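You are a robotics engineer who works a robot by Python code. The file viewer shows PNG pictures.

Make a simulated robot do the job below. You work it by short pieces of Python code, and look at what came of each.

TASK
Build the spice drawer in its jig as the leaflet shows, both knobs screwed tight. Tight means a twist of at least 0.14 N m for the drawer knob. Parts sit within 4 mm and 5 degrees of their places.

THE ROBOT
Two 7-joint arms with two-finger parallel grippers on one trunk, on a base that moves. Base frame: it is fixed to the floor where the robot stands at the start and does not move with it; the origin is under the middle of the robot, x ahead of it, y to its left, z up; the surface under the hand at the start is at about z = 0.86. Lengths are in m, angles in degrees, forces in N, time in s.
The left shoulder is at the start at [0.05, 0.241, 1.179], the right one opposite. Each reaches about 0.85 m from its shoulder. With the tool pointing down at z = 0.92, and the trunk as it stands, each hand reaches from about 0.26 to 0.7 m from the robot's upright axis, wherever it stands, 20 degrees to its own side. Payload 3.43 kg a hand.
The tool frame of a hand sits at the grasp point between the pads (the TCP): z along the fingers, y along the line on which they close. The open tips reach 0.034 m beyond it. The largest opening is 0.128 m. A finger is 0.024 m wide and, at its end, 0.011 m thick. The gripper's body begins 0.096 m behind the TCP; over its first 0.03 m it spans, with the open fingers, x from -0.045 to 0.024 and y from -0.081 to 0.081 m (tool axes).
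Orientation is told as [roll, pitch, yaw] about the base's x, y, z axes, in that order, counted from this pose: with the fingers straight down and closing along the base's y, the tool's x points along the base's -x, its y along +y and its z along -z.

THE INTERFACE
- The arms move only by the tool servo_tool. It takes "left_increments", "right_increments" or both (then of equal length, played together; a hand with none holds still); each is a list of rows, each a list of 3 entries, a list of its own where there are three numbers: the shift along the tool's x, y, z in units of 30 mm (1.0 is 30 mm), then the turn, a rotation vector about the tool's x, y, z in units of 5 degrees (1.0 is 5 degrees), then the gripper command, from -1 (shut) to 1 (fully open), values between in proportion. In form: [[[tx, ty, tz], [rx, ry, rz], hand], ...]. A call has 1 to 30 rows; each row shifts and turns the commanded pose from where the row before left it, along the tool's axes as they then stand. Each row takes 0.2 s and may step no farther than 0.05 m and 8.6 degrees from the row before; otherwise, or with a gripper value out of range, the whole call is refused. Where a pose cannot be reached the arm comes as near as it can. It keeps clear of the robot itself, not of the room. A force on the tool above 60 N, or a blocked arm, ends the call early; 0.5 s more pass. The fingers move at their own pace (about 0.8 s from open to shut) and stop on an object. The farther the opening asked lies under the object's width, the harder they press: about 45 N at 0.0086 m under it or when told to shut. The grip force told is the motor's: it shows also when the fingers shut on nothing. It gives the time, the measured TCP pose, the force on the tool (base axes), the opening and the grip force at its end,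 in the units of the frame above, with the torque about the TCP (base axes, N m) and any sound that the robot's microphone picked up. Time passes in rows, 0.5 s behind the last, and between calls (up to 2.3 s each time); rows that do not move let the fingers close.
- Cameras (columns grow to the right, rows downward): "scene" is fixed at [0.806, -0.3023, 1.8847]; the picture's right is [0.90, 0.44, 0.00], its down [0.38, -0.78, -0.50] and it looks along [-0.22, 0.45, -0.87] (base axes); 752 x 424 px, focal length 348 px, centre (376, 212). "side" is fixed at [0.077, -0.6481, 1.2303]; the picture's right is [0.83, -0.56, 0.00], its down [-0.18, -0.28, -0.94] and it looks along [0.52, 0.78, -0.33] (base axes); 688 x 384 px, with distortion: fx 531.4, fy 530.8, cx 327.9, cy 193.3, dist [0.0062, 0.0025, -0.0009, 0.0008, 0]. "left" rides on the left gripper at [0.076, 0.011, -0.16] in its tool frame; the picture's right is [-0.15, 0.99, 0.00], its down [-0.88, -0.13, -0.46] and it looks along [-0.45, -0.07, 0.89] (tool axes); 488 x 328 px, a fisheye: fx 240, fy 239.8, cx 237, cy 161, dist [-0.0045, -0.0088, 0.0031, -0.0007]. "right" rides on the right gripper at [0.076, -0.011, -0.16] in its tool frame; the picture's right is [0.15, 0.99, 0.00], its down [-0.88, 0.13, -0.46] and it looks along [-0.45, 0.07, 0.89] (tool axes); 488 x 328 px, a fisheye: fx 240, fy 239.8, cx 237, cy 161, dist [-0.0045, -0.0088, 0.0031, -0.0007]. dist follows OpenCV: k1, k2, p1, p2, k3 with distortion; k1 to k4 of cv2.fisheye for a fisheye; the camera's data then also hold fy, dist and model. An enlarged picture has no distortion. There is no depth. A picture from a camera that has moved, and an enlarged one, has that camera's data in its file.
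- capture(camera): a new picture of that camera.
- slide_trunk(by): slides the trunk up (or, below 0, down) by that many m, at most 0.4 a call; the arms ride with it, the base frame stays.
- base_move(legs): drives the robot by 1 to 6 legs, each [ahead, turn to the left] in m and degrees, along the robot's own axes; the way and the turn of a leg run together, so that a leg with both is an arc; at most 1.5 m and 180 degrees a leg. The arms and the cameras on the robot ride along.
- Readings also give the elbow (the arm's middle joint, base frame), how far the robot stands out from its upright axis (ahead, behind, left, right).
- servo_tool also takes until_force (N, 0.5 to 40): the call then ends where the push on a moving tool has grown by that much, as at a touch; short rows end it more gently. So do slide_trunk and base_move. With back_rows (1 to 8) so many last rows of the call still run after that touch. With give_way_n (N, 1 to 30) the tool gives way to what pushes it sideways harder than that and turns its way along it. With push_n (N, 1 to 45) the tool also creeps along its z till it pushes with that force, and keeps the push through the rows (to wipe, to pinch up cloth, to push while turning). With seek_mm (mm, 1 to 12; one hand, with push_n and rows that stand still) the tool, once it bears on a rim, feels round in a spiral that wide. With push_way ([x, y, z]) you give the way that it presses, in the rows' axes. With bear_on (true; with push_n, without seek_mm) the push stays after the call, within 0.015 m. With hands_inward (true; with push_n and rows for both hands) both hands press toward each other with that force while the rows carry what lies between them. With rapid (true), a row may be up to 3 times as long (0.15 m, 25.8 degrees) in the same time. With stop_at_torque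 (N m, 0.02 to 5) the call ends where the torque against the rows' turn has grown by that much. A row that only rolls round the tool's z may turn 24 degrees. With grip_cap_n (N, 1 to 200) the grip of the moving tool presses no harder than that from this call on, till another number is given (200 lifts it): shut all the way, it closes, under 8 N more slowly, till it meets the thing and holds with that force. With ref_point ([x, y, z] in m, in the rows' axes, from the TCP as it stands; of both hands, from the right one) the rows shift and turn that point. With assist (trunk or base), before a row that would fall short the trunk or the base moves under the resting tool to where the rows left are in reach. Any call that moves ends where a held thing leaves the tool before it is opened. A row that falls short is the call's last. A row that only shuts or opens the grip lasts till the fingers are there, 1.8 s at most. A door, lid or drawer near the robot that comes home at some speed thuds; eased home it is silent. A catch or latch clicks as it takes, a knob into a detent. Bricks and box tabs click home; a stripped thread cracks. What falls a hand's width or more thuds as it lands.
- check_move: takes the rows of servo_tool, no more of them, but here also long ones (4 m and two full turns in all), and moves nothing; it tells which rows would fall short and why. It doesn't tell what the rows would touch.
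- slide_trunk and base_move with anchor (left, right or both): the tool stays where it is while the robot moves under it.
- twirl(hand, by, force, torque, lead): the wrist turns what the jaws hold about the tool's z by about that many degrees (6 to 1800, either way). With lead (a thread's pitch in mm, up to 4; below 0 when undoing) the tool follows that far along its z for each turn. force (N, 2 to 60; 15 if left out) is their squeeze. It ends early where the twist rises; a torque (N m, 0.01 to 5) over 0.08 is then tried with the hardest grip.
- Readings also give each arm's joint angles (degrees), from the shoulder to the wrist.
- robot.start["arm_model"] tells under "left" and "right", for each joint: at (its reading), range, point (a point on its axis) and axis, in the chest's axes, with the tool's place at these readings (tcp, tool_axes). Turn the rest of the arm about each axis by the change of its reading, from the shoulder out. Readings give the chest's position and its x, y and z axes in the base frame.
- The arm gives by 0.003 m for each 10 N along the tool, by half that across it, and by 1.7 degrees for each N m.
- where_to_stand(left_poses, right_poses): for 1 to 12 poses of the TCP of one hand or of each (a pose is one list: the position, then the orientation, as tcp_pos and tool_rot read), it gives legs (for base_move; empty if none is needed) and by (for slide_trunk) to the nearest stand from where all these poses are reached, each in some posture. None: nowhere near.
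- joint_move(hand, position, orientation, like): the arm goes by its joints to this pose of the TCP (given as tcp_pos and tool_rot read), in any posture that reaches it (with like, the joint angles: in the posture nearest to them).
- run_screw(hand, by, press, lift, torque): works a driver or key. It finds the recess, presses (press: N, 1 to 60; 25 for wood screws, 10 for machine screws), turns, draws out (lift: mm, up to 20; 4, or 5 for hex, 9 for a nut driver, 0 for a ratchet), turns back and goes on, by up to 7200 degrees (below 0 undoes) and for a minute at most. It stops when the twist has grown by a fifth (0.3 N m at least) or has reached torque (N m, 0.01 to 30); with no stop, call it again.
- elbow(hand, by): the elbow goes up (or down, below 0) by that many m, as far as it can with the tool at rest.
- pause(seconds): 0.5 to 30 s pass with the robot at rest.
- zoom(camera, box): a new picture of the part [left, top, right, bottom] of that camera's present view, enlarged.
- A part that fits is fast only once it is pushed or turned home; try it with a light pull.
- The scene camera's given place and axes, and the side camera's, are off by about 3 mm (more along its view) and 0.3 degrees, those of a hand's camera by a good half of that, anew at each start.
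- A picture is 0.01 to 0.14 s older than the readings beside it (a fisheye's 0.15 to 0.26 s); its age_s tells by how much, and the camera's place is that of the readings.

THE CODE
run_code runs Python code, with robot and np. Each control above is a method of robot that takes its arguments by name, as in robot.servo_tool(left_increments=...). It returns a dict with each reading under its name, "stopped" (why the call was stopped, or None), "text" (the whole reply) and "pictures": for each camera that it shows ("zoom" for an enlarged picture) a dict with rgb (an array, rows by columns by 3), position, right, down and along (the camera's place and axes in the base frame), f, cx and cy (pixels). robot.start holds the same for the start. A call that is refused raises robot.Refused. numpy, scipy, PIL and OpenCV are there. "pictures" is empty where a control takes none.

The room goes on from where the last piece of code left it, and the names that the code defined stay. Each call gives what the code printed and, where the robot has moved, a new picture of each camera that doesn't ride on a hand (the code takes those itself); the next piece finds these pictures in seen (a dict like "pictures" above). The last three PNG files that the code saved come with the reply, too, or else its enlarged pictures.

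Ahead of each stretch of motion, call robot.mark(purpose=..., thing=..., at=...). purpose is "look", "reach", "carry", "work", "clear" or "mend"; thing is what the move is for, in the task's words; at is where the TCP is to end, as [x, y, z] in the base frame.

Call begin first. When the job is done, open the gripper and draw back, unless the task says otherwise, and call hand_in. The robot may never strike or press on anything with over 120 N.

Request:
begin()

```text
The code runs in /workdir/runs/start0.
time: 0.0
left_tcp_pos: [0.4415, 0.2899, 1.1749]
left_tool_rot: [0.0, 0.0, 0.1]
left_force: [0.5, 0.1, 0.2]
left_ft_torque: [0.01, -0.02, -0.01]
left_grip_width: 0.1281
left_gripper_force: 0.0
left_joint angles: [-33.2, 135.8, 51.4, 90.5, 127.2, -96.2, 34.9]
left_elbow: [0.1907, 0.4448, 1.3664]
right_tcp_pos: [0.37, -0.0434, 1.1241]
right_tool_rot: [-0.1, 0.1, 0.0]
right_force: [0.6, -0.2, -0.5]
right_ft_torque: [0.0, -0.02, -0.03]
right_grip_width: 0.1278
right_gripper_force: 0.1
right_joint angles: [104.0, 19.0, -71.9, 101.3, -71.6, 108.9, -92.5]
right_elbow: [0.3385, -0.3215, 1.258]
trunk travel left (down, up): [-0.35, 0.051]
robot x, y, heading: [-0.0014, 0.0004, 0.1]
stands out: [0.488, 0.28, 0.52, 0.385]
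chest position: [0.0005, -0.0001, 1.1789]
chest axes: [[1.0, 0.0, 0.0], [0.0, 1.0, 0.0], [0.0, 0.0, 1.0]]
at 0 s; pictures: scene, side
```

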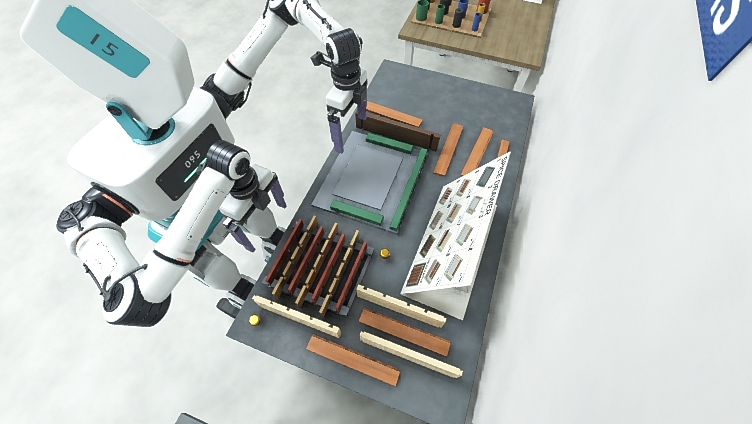

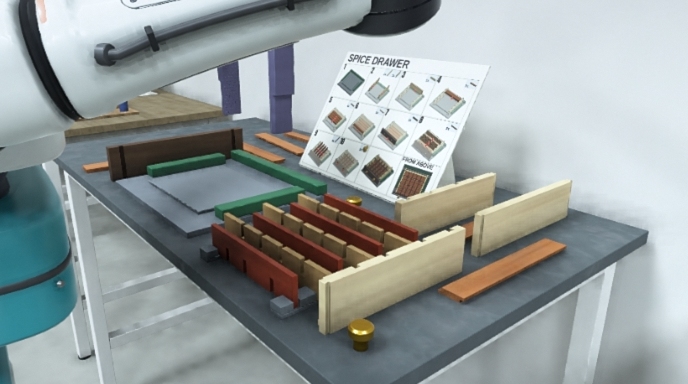

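```python
from PIL import Image
import cv2, json
print(robot.start.keys())
print(robot.start['arm_model'])
def save(p,name):
    Image.fromarray(p['rgb']).save(name)
r=robot.zoom(camera='side',box=[290,40,500,210]); save(r['pictures']['zoom'],'a.png'); print(r['text'])
print({k:(v if k!='rgb' else v.shape) for k,v in r['pictures']['zoom'].items()})
r=robot.zoom(camera='scene',box=[390,140,530,320]); save(r['pictures']['zoom'],'b.png')
```

```text
dict_keys(['stopped', 'text', 'time', 'left_tcp_pos', 'left_tool_rot', 'left_force', 'left_ft_torque', 'left_grip_width', 'left_gripper_force', 'left_joint angles', 'left_elbow', 'right_tcp_pos', 'right_tool_rot', 'right_force', 'right_ft_torque', 'right_grip_width', 'right_gripper_force', 'right_joint angles', 'right_elbow', 'trunk travel left (down, up)', 'robot x, y, heading', 'stands out', 'chest position', 'chest axes', 'pictures', 'arm_model'])
{'left': {'at': [-33.19, 135.81, 51.42, 90.54, 127.2, -96.22, 34.86], 'range': [[-66.0, 170.0], [-23.0, 147.0], [-147.0, 147.0], [2.0, 144.0], [-164.0, 164.0], [-115.0, 115.0], [-172.0, 172.0]], 'point': [[0.05, 0.1768, 0.0], [0.05, 0.2412, 0.0], [0.0865, 0.306, 0.0558], [0.1881, 0.446, 0.1883], [0.2745, 0.4054, 0.2108], [0.441, 0.2897, 0.233], [0.441, 0.2897, 0.178]], 'axis': [[0.0, -1.0, 0.0], [0.8369, 0.0, -0.5474], [-0.3925, -0.697, -0.6001], [0.4163, 0.4471, -0.7917], [-0.8164, 0.5671, -0.109], [-0.5705, -0.8213, -0.0002], [-0.0007, 0.0003, 1.0]], 'slides': [False, False, False, False, False, False, False], 'tcp': [0.4412, 0.2897, -0.003], 'tool_axes': [[-1.0, -0.0014, -0.0007], [-0.0014, 1.0, -0.0003], [0.0007, -0.0003, -1.0]]}, 'right': {'at': [103.97, 19.04, -71.9, 101.35, -71.62, 108.93, -92.46], 'range': [[-66.0, 170.0], [-23.0, 147.0], [-147.0, 147.0], [2.0, 144.0], [-164.0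, 164.0], [-115.0, 115.0], [-172.0, 172.0]], 'point': [[0.05, -0.1767, 0.0], [0.05, -0.2411, 0.0], [0.1353, -0.2715, 0.0212], [0.3389, -0.3243, 0.0783], [0.3617, -0.2364, 0.1154], [0.37, -0.0436, 0.1815], [0.37, -0.0436, 0.1265]], 'axis': [[0.0, -1.0, 0.0], [0.2415, 0.0, -0.9704], [0.9173, -0.3262, 0.2283], [-0.3279, -0.2938, 0.8979], [0.0409, 0.9451, 0.3241], [-0.9991, 0.0431, 0.0005], [-0.0005, -0.0002, -1.0]], 'slides': [False, False, False, False, False, False, False], 'tcp': [0.3699, -0.0437, -0.0545], 'tool_axes': [[-1.0, 0.0001, 0.0005], [0.0001, 1.0, -0.0002], [-0.0005, -0.0002, -1.0]]}}
2.25 times; it has an f, cx and cy of its own
{'position': array([ 0.077 , -0.6481,  1.2303]), 'right': array([ 0.8315, -0.5556,  0.    ]), 'down': array([-0.1846, -0.2763, -0.9432]), 'along': array([ 0.524 ,  0.7842, -0.3324]), 'f': 1194.4, 'cx': 193.4, 'cy': 344.5, 'age_s': 0.089, 'rgb': (382, 688, 3)}
at 0 s; pictures: a.png, b.png
```

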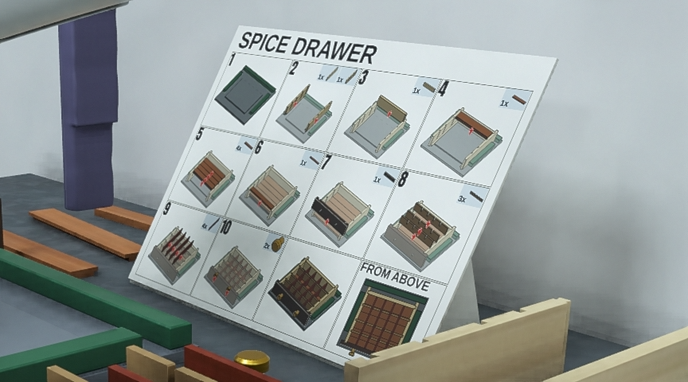

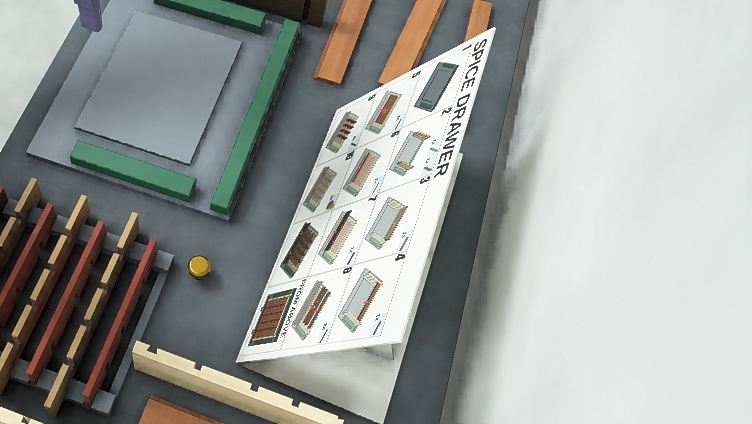

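```python
def zoom(cam,box,name=None,scale=1):
    r=robot.zoom(camera=cam,box=[int(v) for v in box]); p=r['pictures']['zoom']
    if name:
        im=Image.fromarray(p['rgb'])
        if scale!=1: im=im.resize((int(im.width*scale),int(im.height*scale)),Image.LANCZOS)
        im.save(name)
    return p
zoom('side',[320,58,420,118],'a.png',2)
zoom('side',[390,70,490,130],'b.png',2)
zoom('side',[310,95,410,155],'c.png',2)
```

```text
at 0 s; pictures: a.png, b.png, c.png
```

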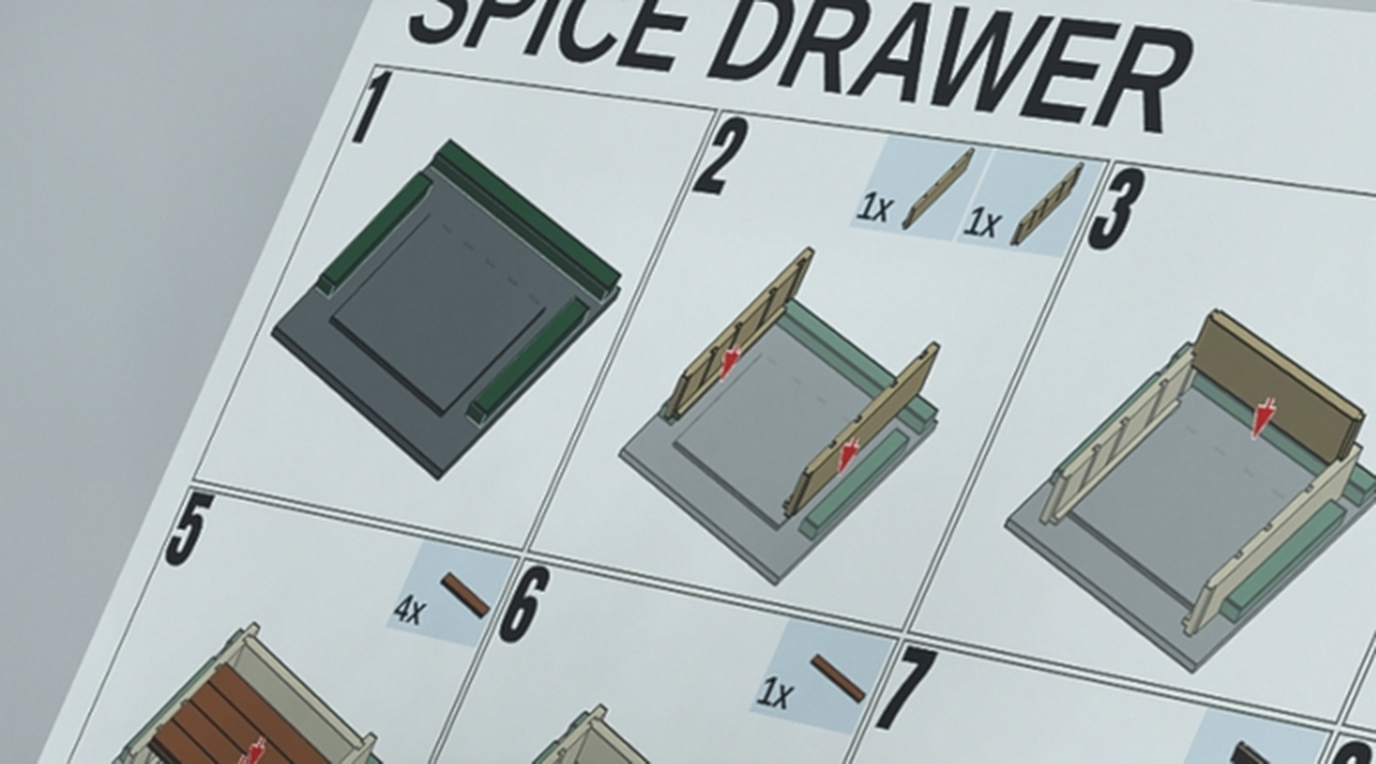

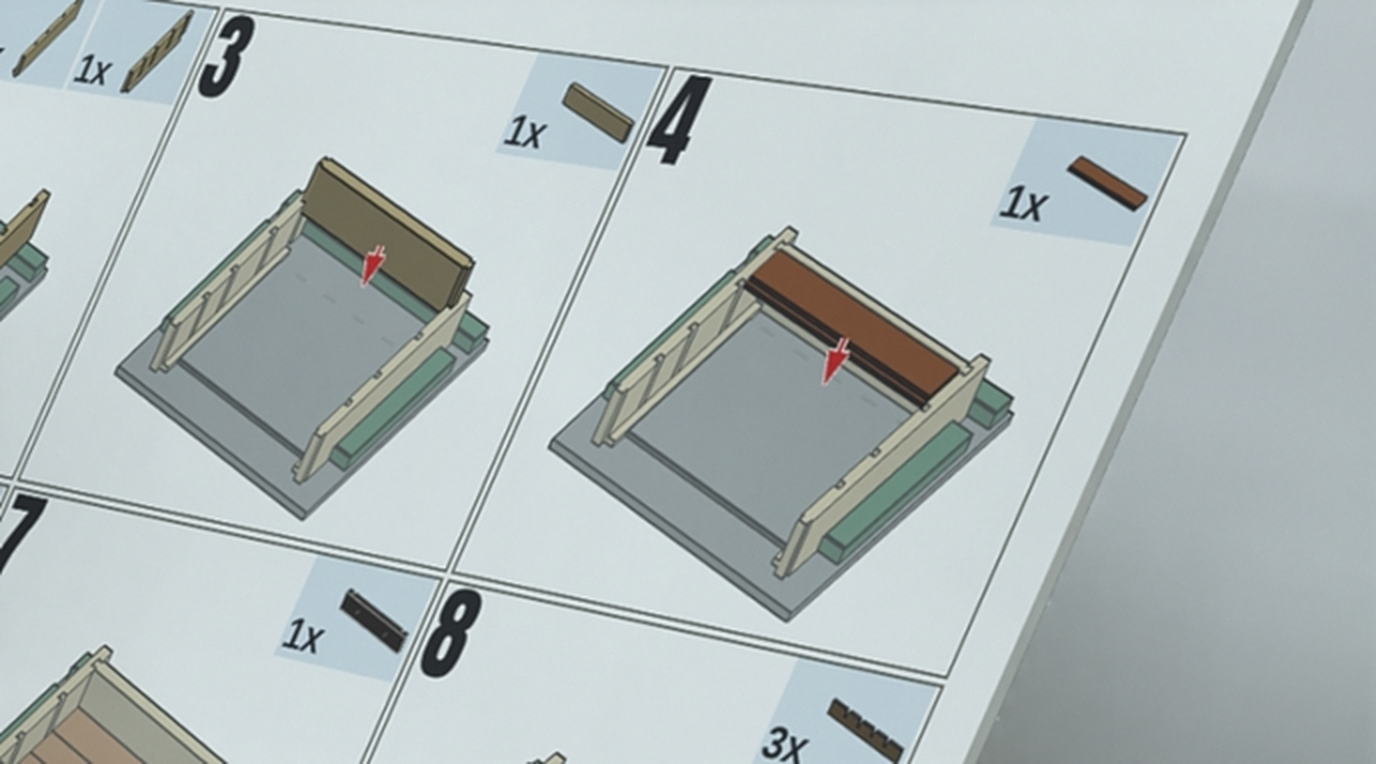

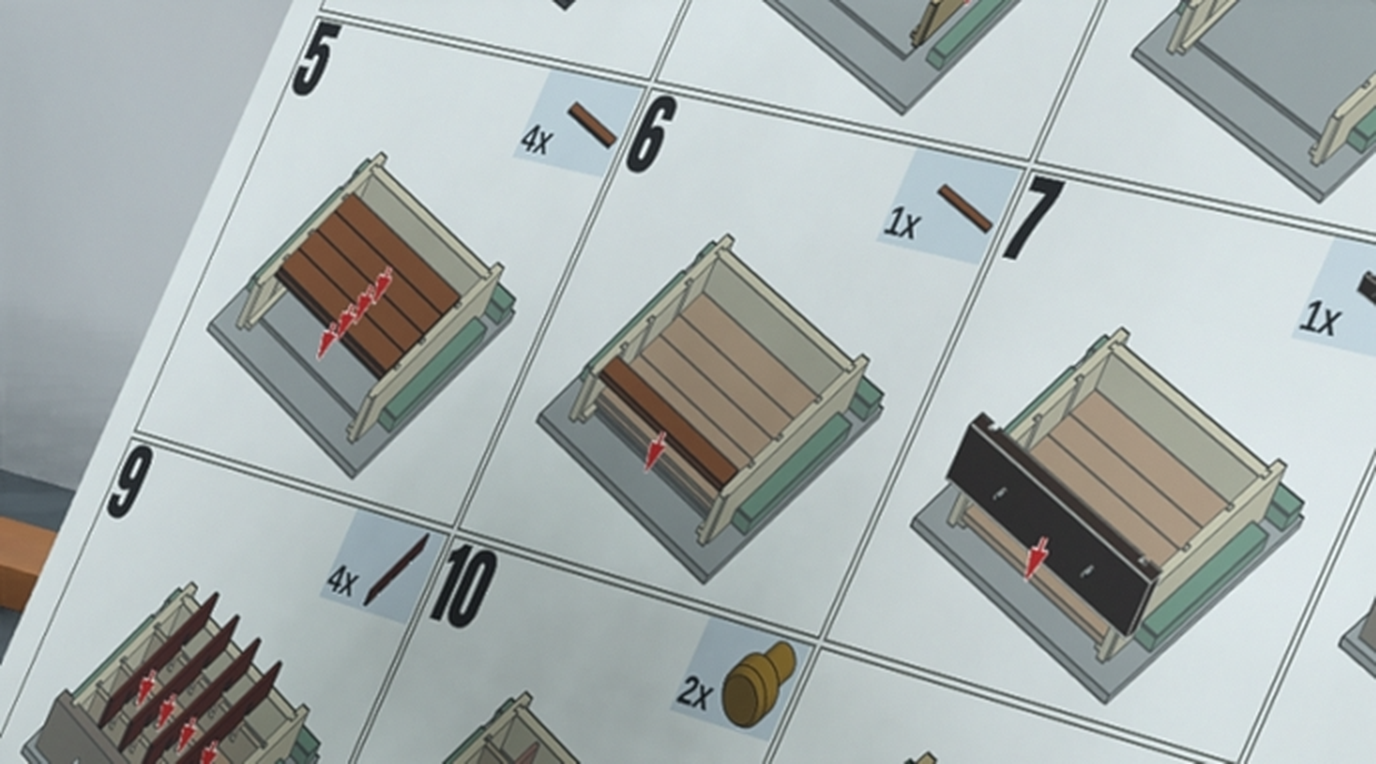

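```python
zoom('side',[375,105,475,165],'a.png',2)
zoom('side',[298,130,398,190],'b.png',2)
zoom('side',[355,148,455,208],'c.png',2)
```

```text
at 0 s; pictures: a.png, b.png, c.png
```

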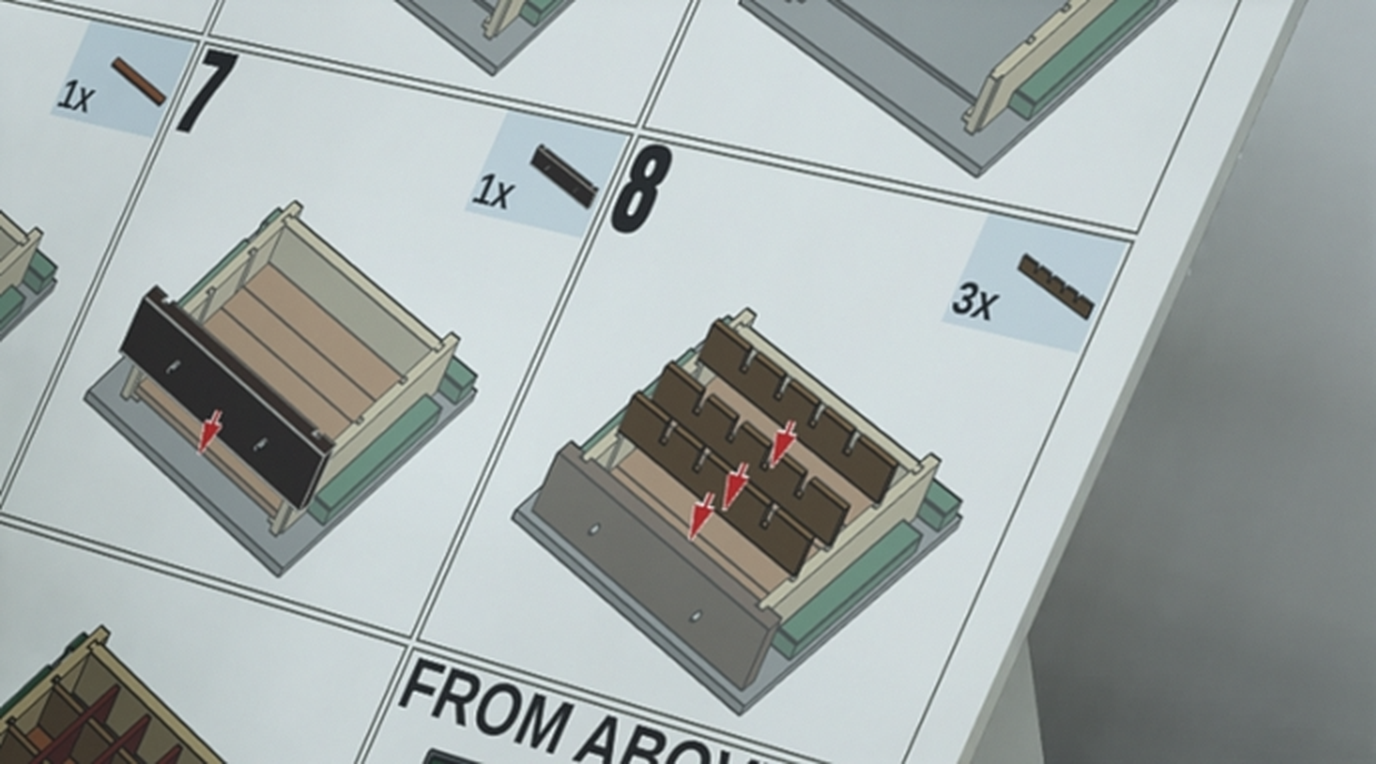

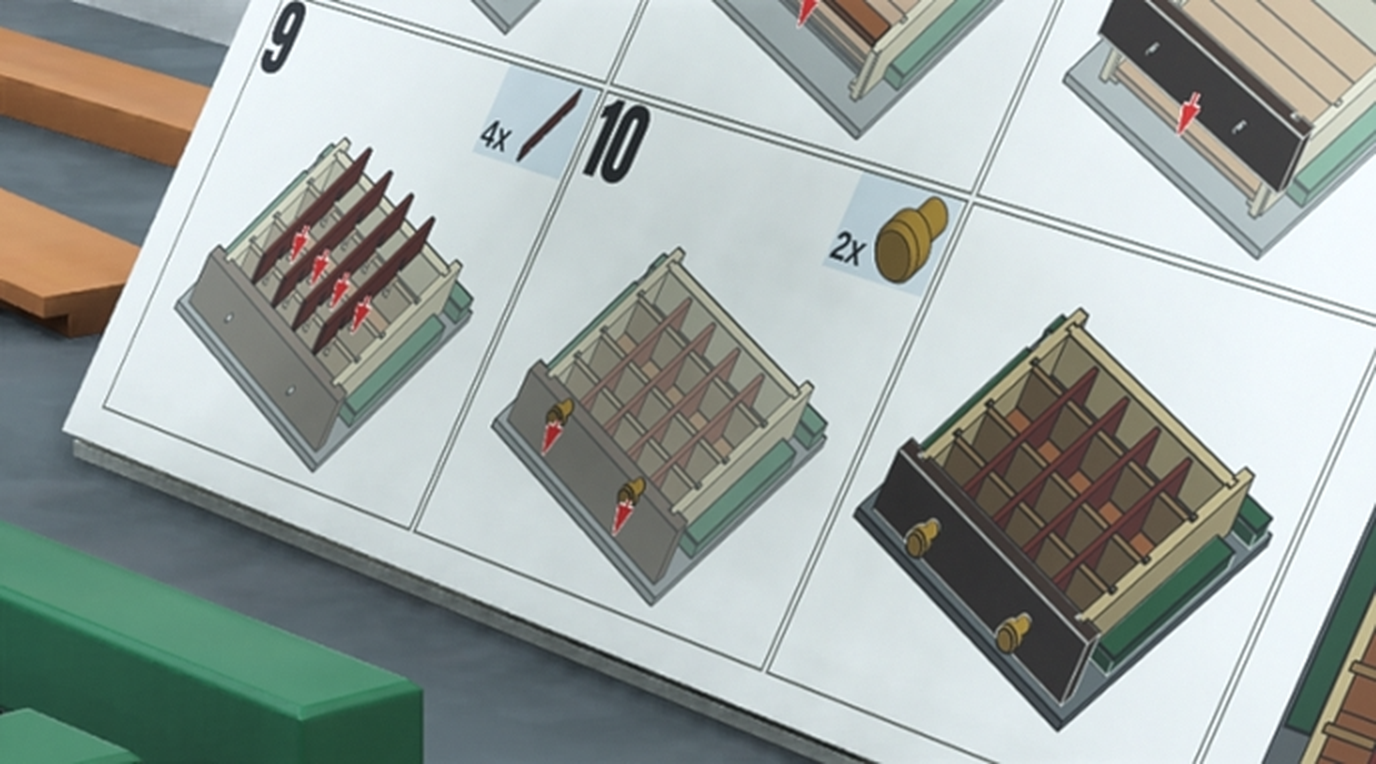

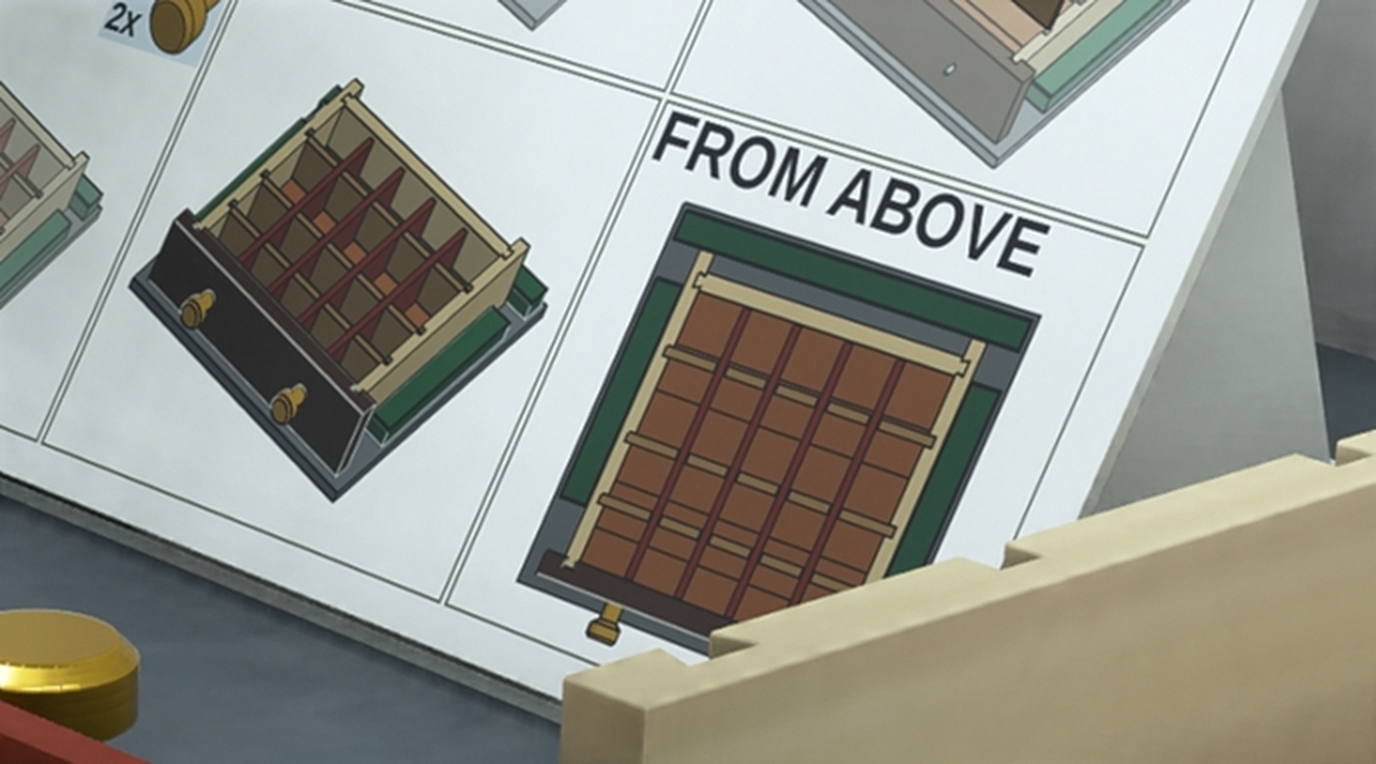

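```python
zoom('scene',[300,90,540,240],'a.png',2)
zoom('scene',[240,200,420,340],'b.png',2)
zoom('scene',[290,270,480,400],'c.png',2)
```

```text
at 0 s; pictures: a.png, b.png, c.png
```

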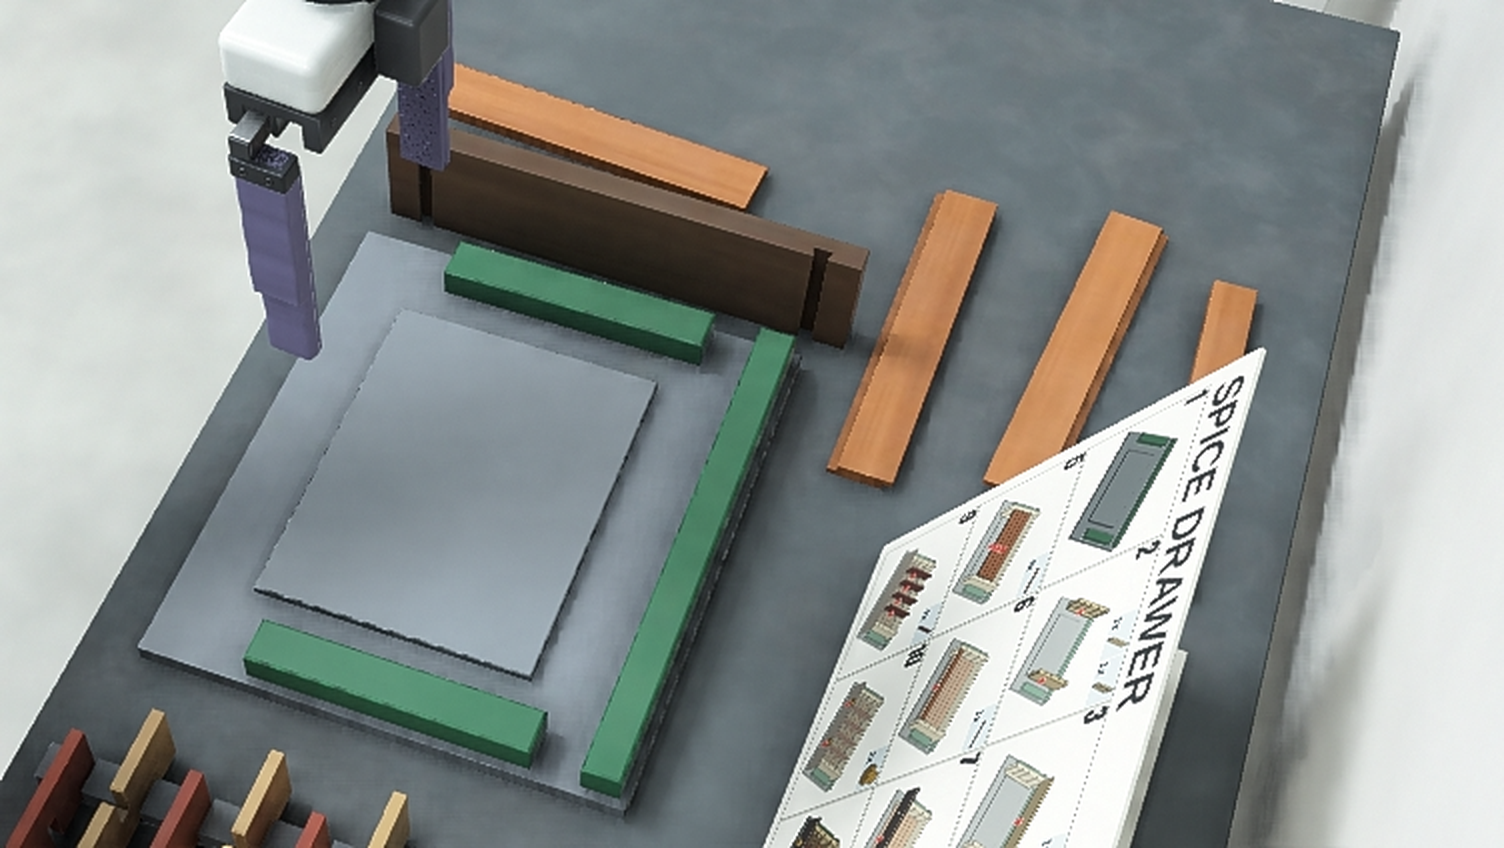

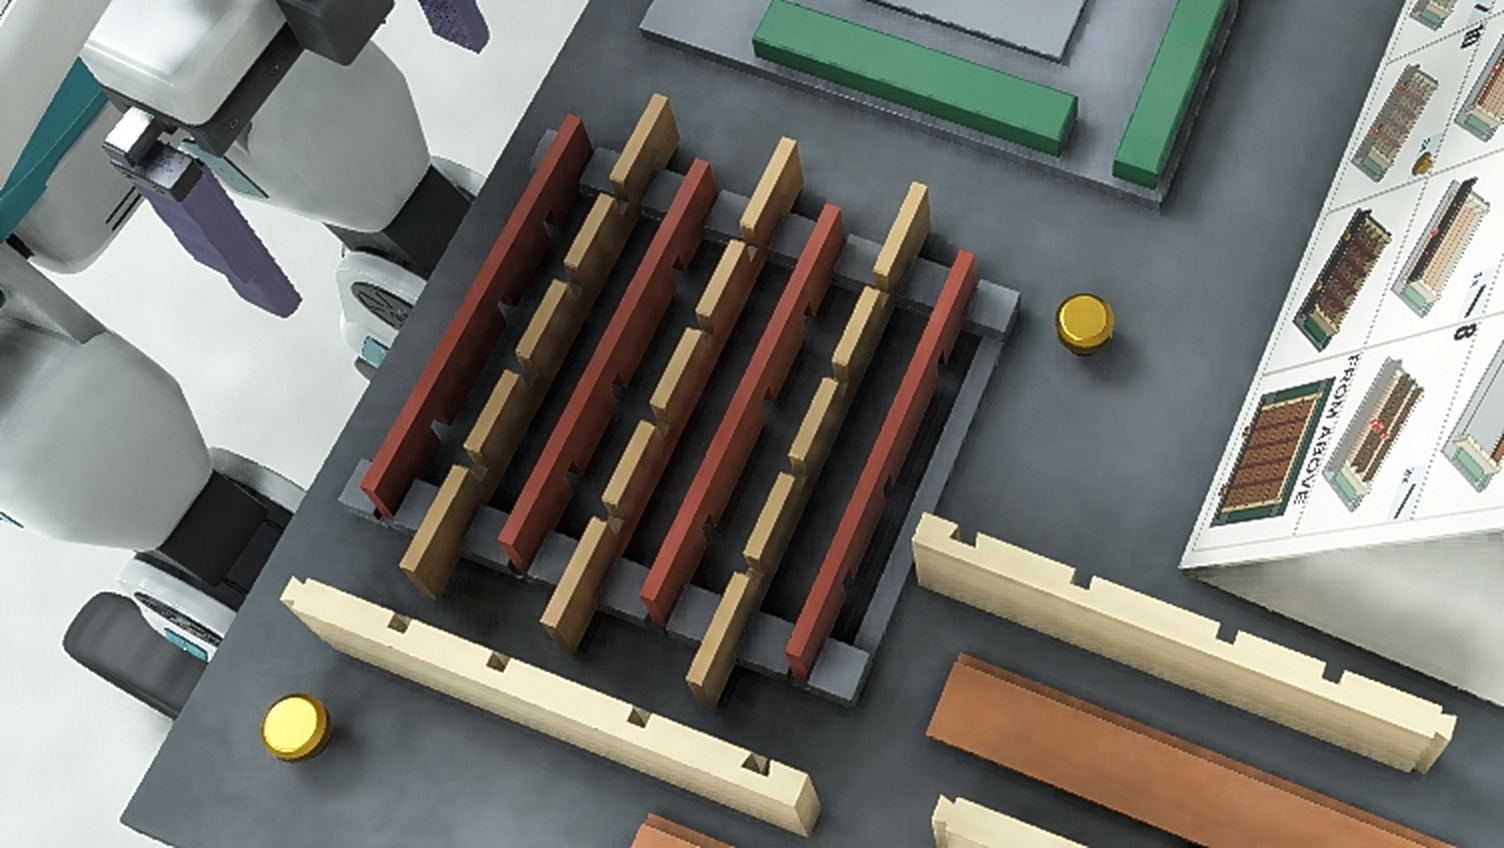

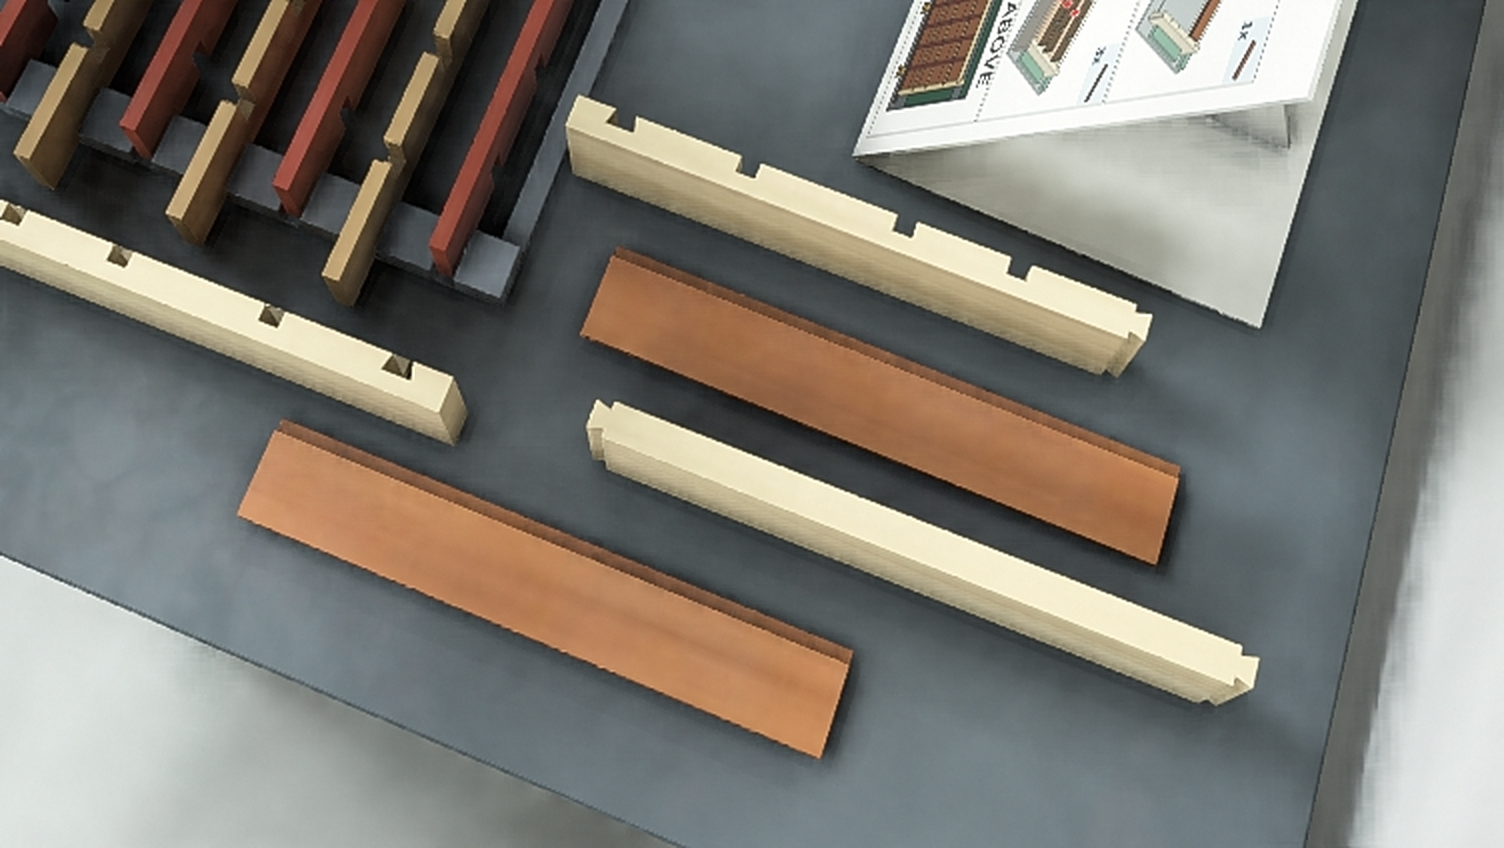

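```python
zoom('side',[70,110,330,240],'a.png',2)
zoom('side',[190,180,450,360],'b.png',2)
zoom('side',[380,160,600,320],'c.png',2)
```

```text
at 0 s; pictures: a.png, b.png, c.png
```

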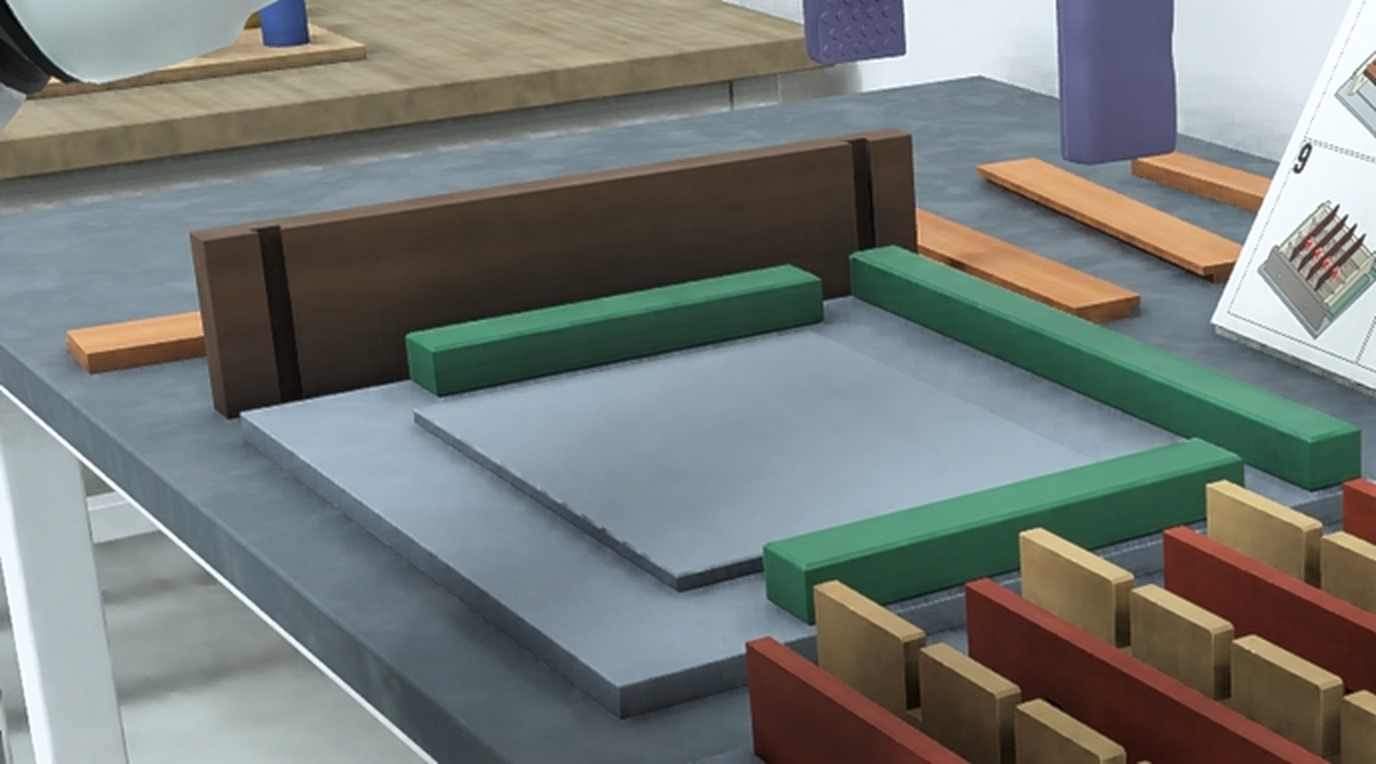

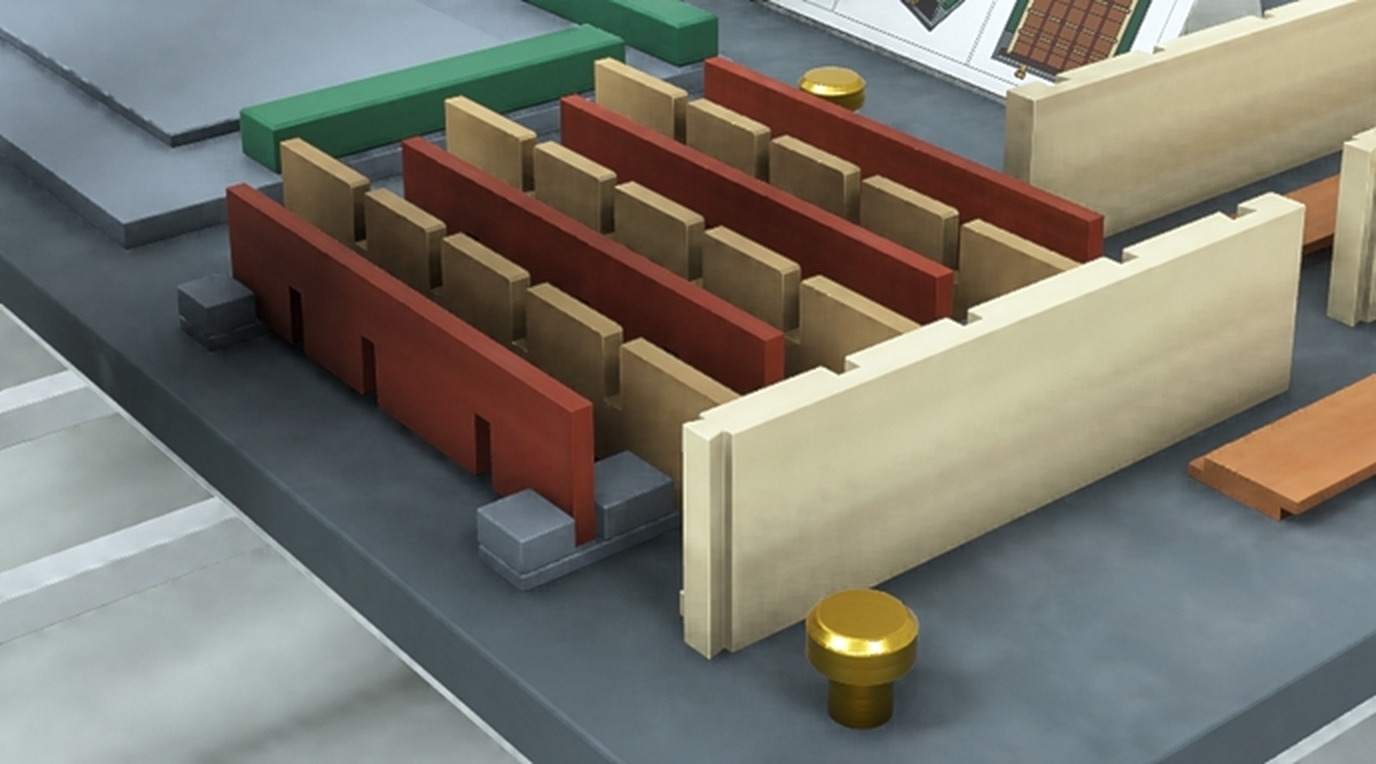

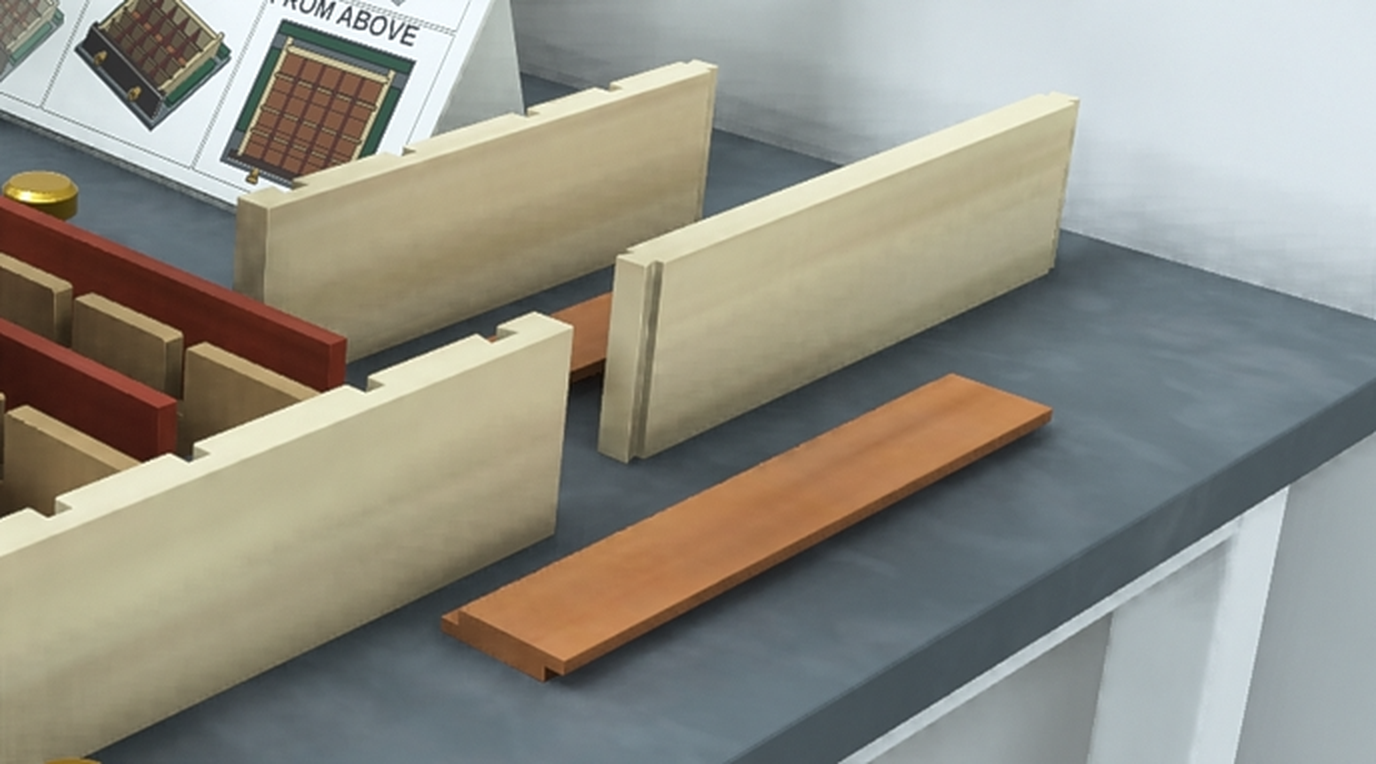

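```python
r=robot.capture(camera='left'); pl=r['pictures']['left']; print({k:(v if k!='rgb' else v.shape) for k,v in pl.items()})
Image.fromarray(pl['rgb']).resize((976,656),Image.LANCZOS).save('a.png')
r=robot.capture(camera='right'); pr=r['pictures']['right']
Image.fromarray(pr['rgb']).resize((976,656),Image.LANCZOS).save('b.png')
for c in ['scene','side']:
    print({k:(v if k!='rgb' else v.shape) for k,v in robot.start['pictures'][c].items()})
p=zoom('right',[150,80,350,220],'c.png',2)
print({k:(v if k!='rgb' else v.shape) for k,v in p.items()})
```

```text
{'position': array([0.3652, 0.3023, 1.3358]), 'right': array([0.1448, 0.9894, 0.001 ]), 'down': array([ 0.8798, -0.1293,  0.4574]), 'along': array([ 0.4528, -0.0653, -0.8892]), 'f': 240.0, 'cx': 237.0, 'cy': 161.0, 'fy': 239.8, 'dist': array([-0.0045, -0.0088,  0.0031, -0.0007]), 'model': 'fisheye', 'age_s': 0.249, 'rgb': (328, 488, 3)}
{'position': array([ 0.806 , -0.3023,  1.8847]), 'right': array([0.8995, 0.4369, 0.    ]), 'down': array([ 0.3789, -0.7803, -0.4975]), 'along': array([-0.2174,  0.4476, -0.8674]), 'f': 348.2, 'cx': 376.0, 'cy': 212.0, 'age_s': 0.082, 'rgb': (424, 752, 3)}
{'position': array([ 0.077 , -0.6481,  1.2303]), 'right': array([ 0.8315, -0.5556,  0.    ]), 'down': array([-0.1846, -0.2763, -0.9432]), 'along': array([ 0.524 ,  0.7842, -0.3324]), 'f': 531.4, 'cx': 327.9, 'cy': 193.3, 'fy': 530.8, 'dist': array([ 0.0062,  0.0025, -0.0009,  0.0008,  0.    ]), 'model': 'radial', 'age_s': 0.089, 'rgb': (384, 688, 3)}
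{'position': array([ 0.2944, -0.0555,  1.2835]), 'right': array([-1.477e-01,  9.890e-01,  2.000e-04]), 'down': array([0.8809, 0.1315, 0.4547]), 'along': array([ 0.4497,  0.0674, -0.8907]), 'f': 525.0, 'cx': 207.8, 'cy': 272.5, 'age_s': 0.241, 'rgb': (488, 488, 3)}
at 0 s; pictures: a.png, b.png, c.png
```

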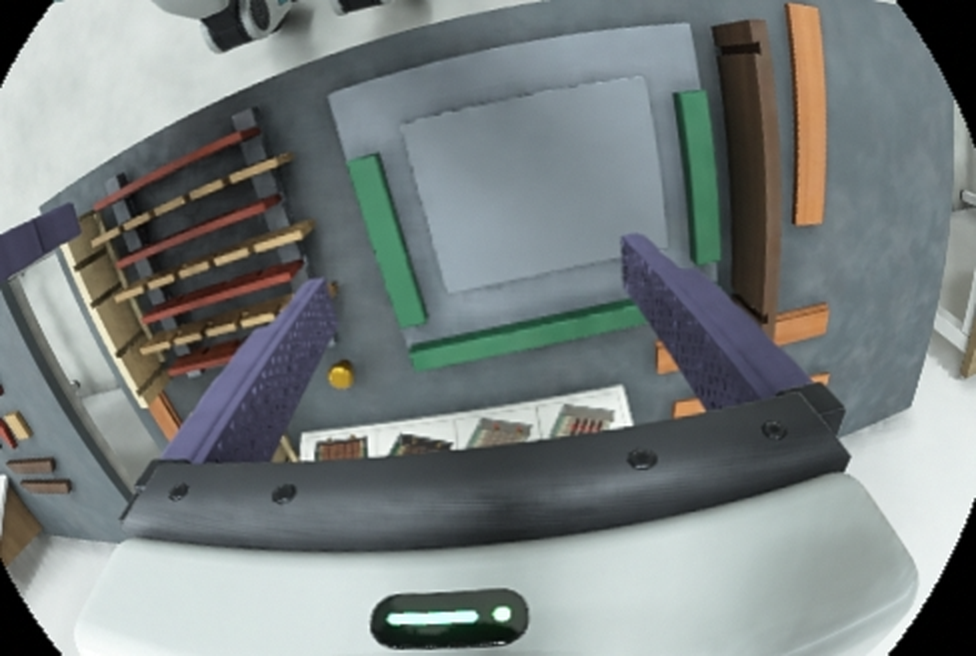

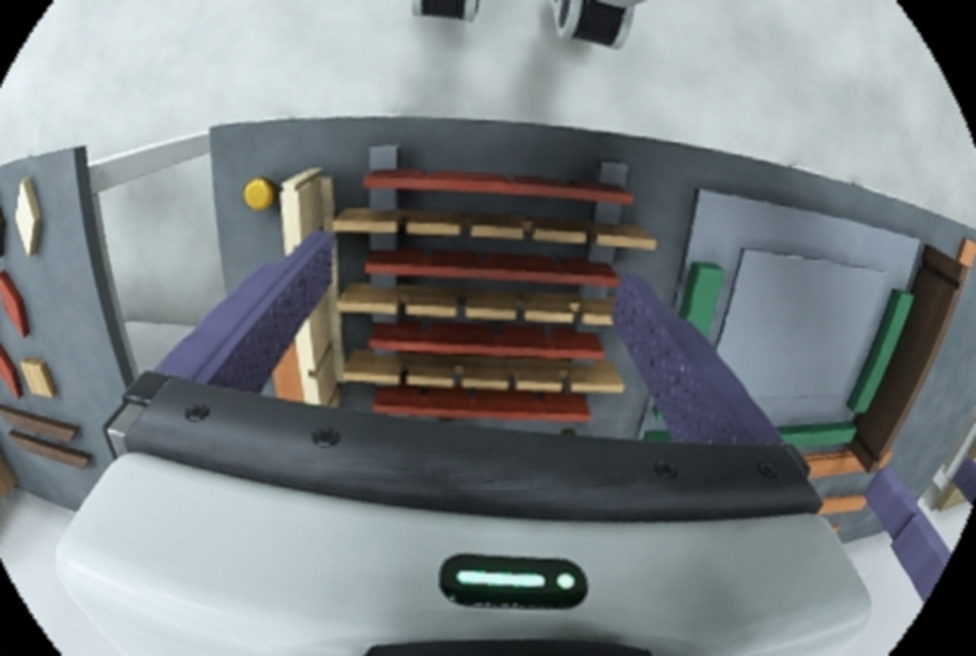

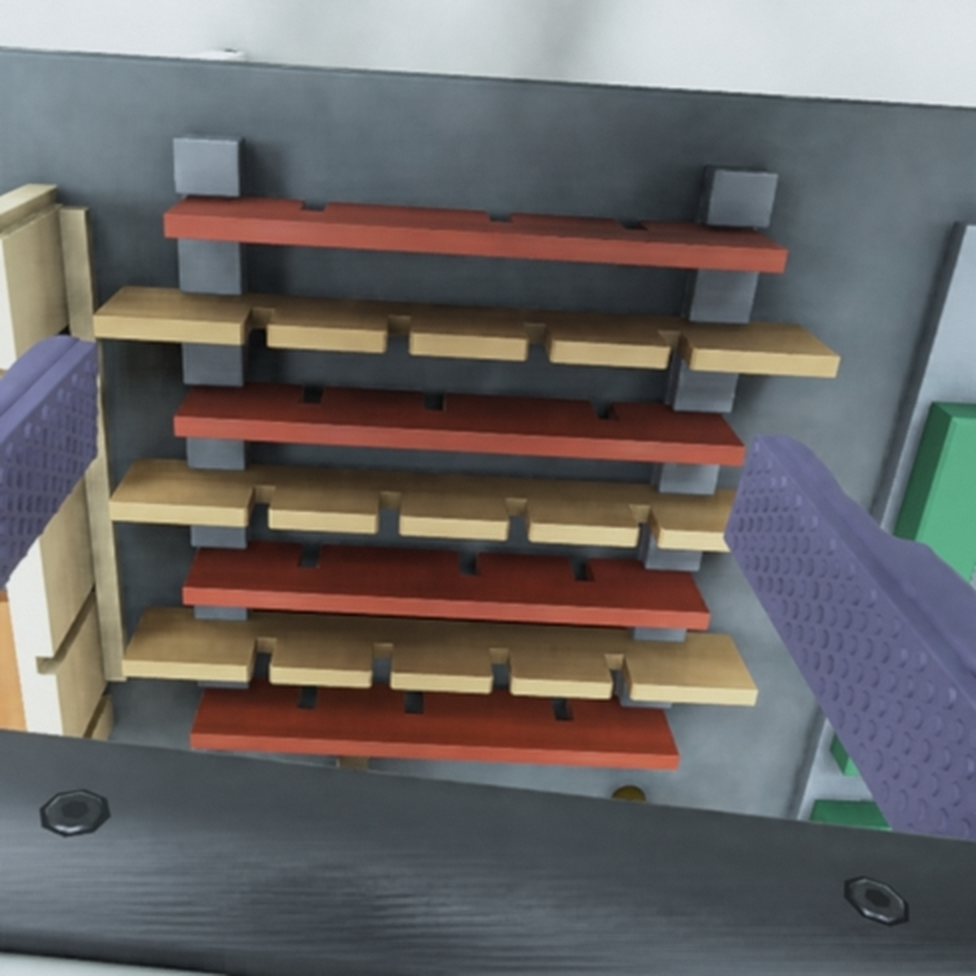

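```python
import numpy as np, cv2, pickle
from PIL import Image, ImageDraw
from scipy.spatial.transform import Rotation as Rot
np.set_printoptions(precision=4,suppress=True,linewidth=160)
def camR(p):
    R=np.array([p['right'],p['down'],p['along']],float)
    u,s,vt=np.linalg.svd(R); return u@vt
def proj(p,X):
    X=np.asarray(X,float); c=(X-p['position'])@camR(p).T
    m=p.get('model')
    if m=='fisheye':
        r=np.hypot(c[...,0],c[...,1]); th=np.arctan2(r,c[...,2]); k=p['dist']
        td=th*(1+k[0]*th**2+k[1]*th**4+k[2]*th**6+k[3]*th**8)
        s=td/np.maximum(r,1e-12); x=c[...,0]*s;y=c[...,1]*s
    else:
        x=c[...,0]/c[...,2];y=c[...,1]/c[...,2]
        if m=='radial':
            k1,k2,p1,p2,k3=p['dist'];r2=x*x+y*y;g=1+k1*r2+k2*r2**2+k3*r2**3
            x,y=x*g+2*p1*x*y+p2*(r2+2*x*x), y*g+p1*(r2+2*y*y)+2*p2*x*y
    return np.stack([p['f']*x+p['cx'],p.get('fy',p['f'])*y+p['cy']],-1)
def ray(p,uv):
    uv=np.asarray(uv,float); x=(uv[0]-p['cx'])/p['f'];y=(uv[1]-p['cy'])/p.get('fy',p['f'])
    m=p.get('model')
    if m=='fisheye':
        td=np.hypot(x,y);th=td;k=p['dist']
        for i in range(10): th=td/(1+k[0]*th**2+k[1]*th**4+k[2]*th**6+k[3]*th**8)
        d=np.array([x/td*np.sin(th),y/td*np.sin(th),np.cos(th)])
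    else: d=np.array([x,y,1.])
    d=camR(p).T@d; return d/np.linalg.norm(d)
def hit(p,uv,z,ax=2):
    d=ray(p,uv); return p['position']+d*(z-p['position'][ax])/d[ax]
def tri(obs):
    A=np.zeros((3,3));b=np.zeros(3)
    for p,uv in obs:
        d=ray(p,uv);M=np.eye(3)-np.outer(d,d);A+=M;b+=M@p['position']
    X=np.linalg.solve(A,b)
    return X,[float(np.linalg.norm(np.cross(ray(p,uv),X-p['position']))) for p,uv in obs]
def tiles(cam,box,w,h,ov=4):
    out=[]
    x0,y0,x1,y1=box
    xs=np.arange(x0,x1-ov,w-ov); ys=np.arange(y0,y1-ov,h-ov)
    for y in ys:
        for x in xs:
            out.append(zoom(cam,[x,y,x+w,y+h]))
    return out
import time
t=time.time()
T_scene0=tiles('scene',[215,55,545,420],125,70)
print(len(T_scene0),time.time()-t, T_scene0[0]['f'],T_scene0[0]['cx'],T_scene0[0]['cy'])
```

```text
Traceback (most recent call last):
  File "code7", line 49, in <module>
    T_scene0=tiles('scene',[215,55,545,420],125,70)
  File "code7", line 45, in tiles
    out.append(zoom(cam,[x,y,x+w,y+h]))
               ~~~~^^^^^^^^^^^^^^^^^^^
  File "code2", line 3, in zoom
    r=robot.zoom(camera=cam,box=[int(v) for v in box]); p=r['pictures']['zoom']
Refused: 455 is not a number from 0 to 424
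at 0 s; pictures: 031_zoom.png, 032_zoom.png, 033_zoom.png
```

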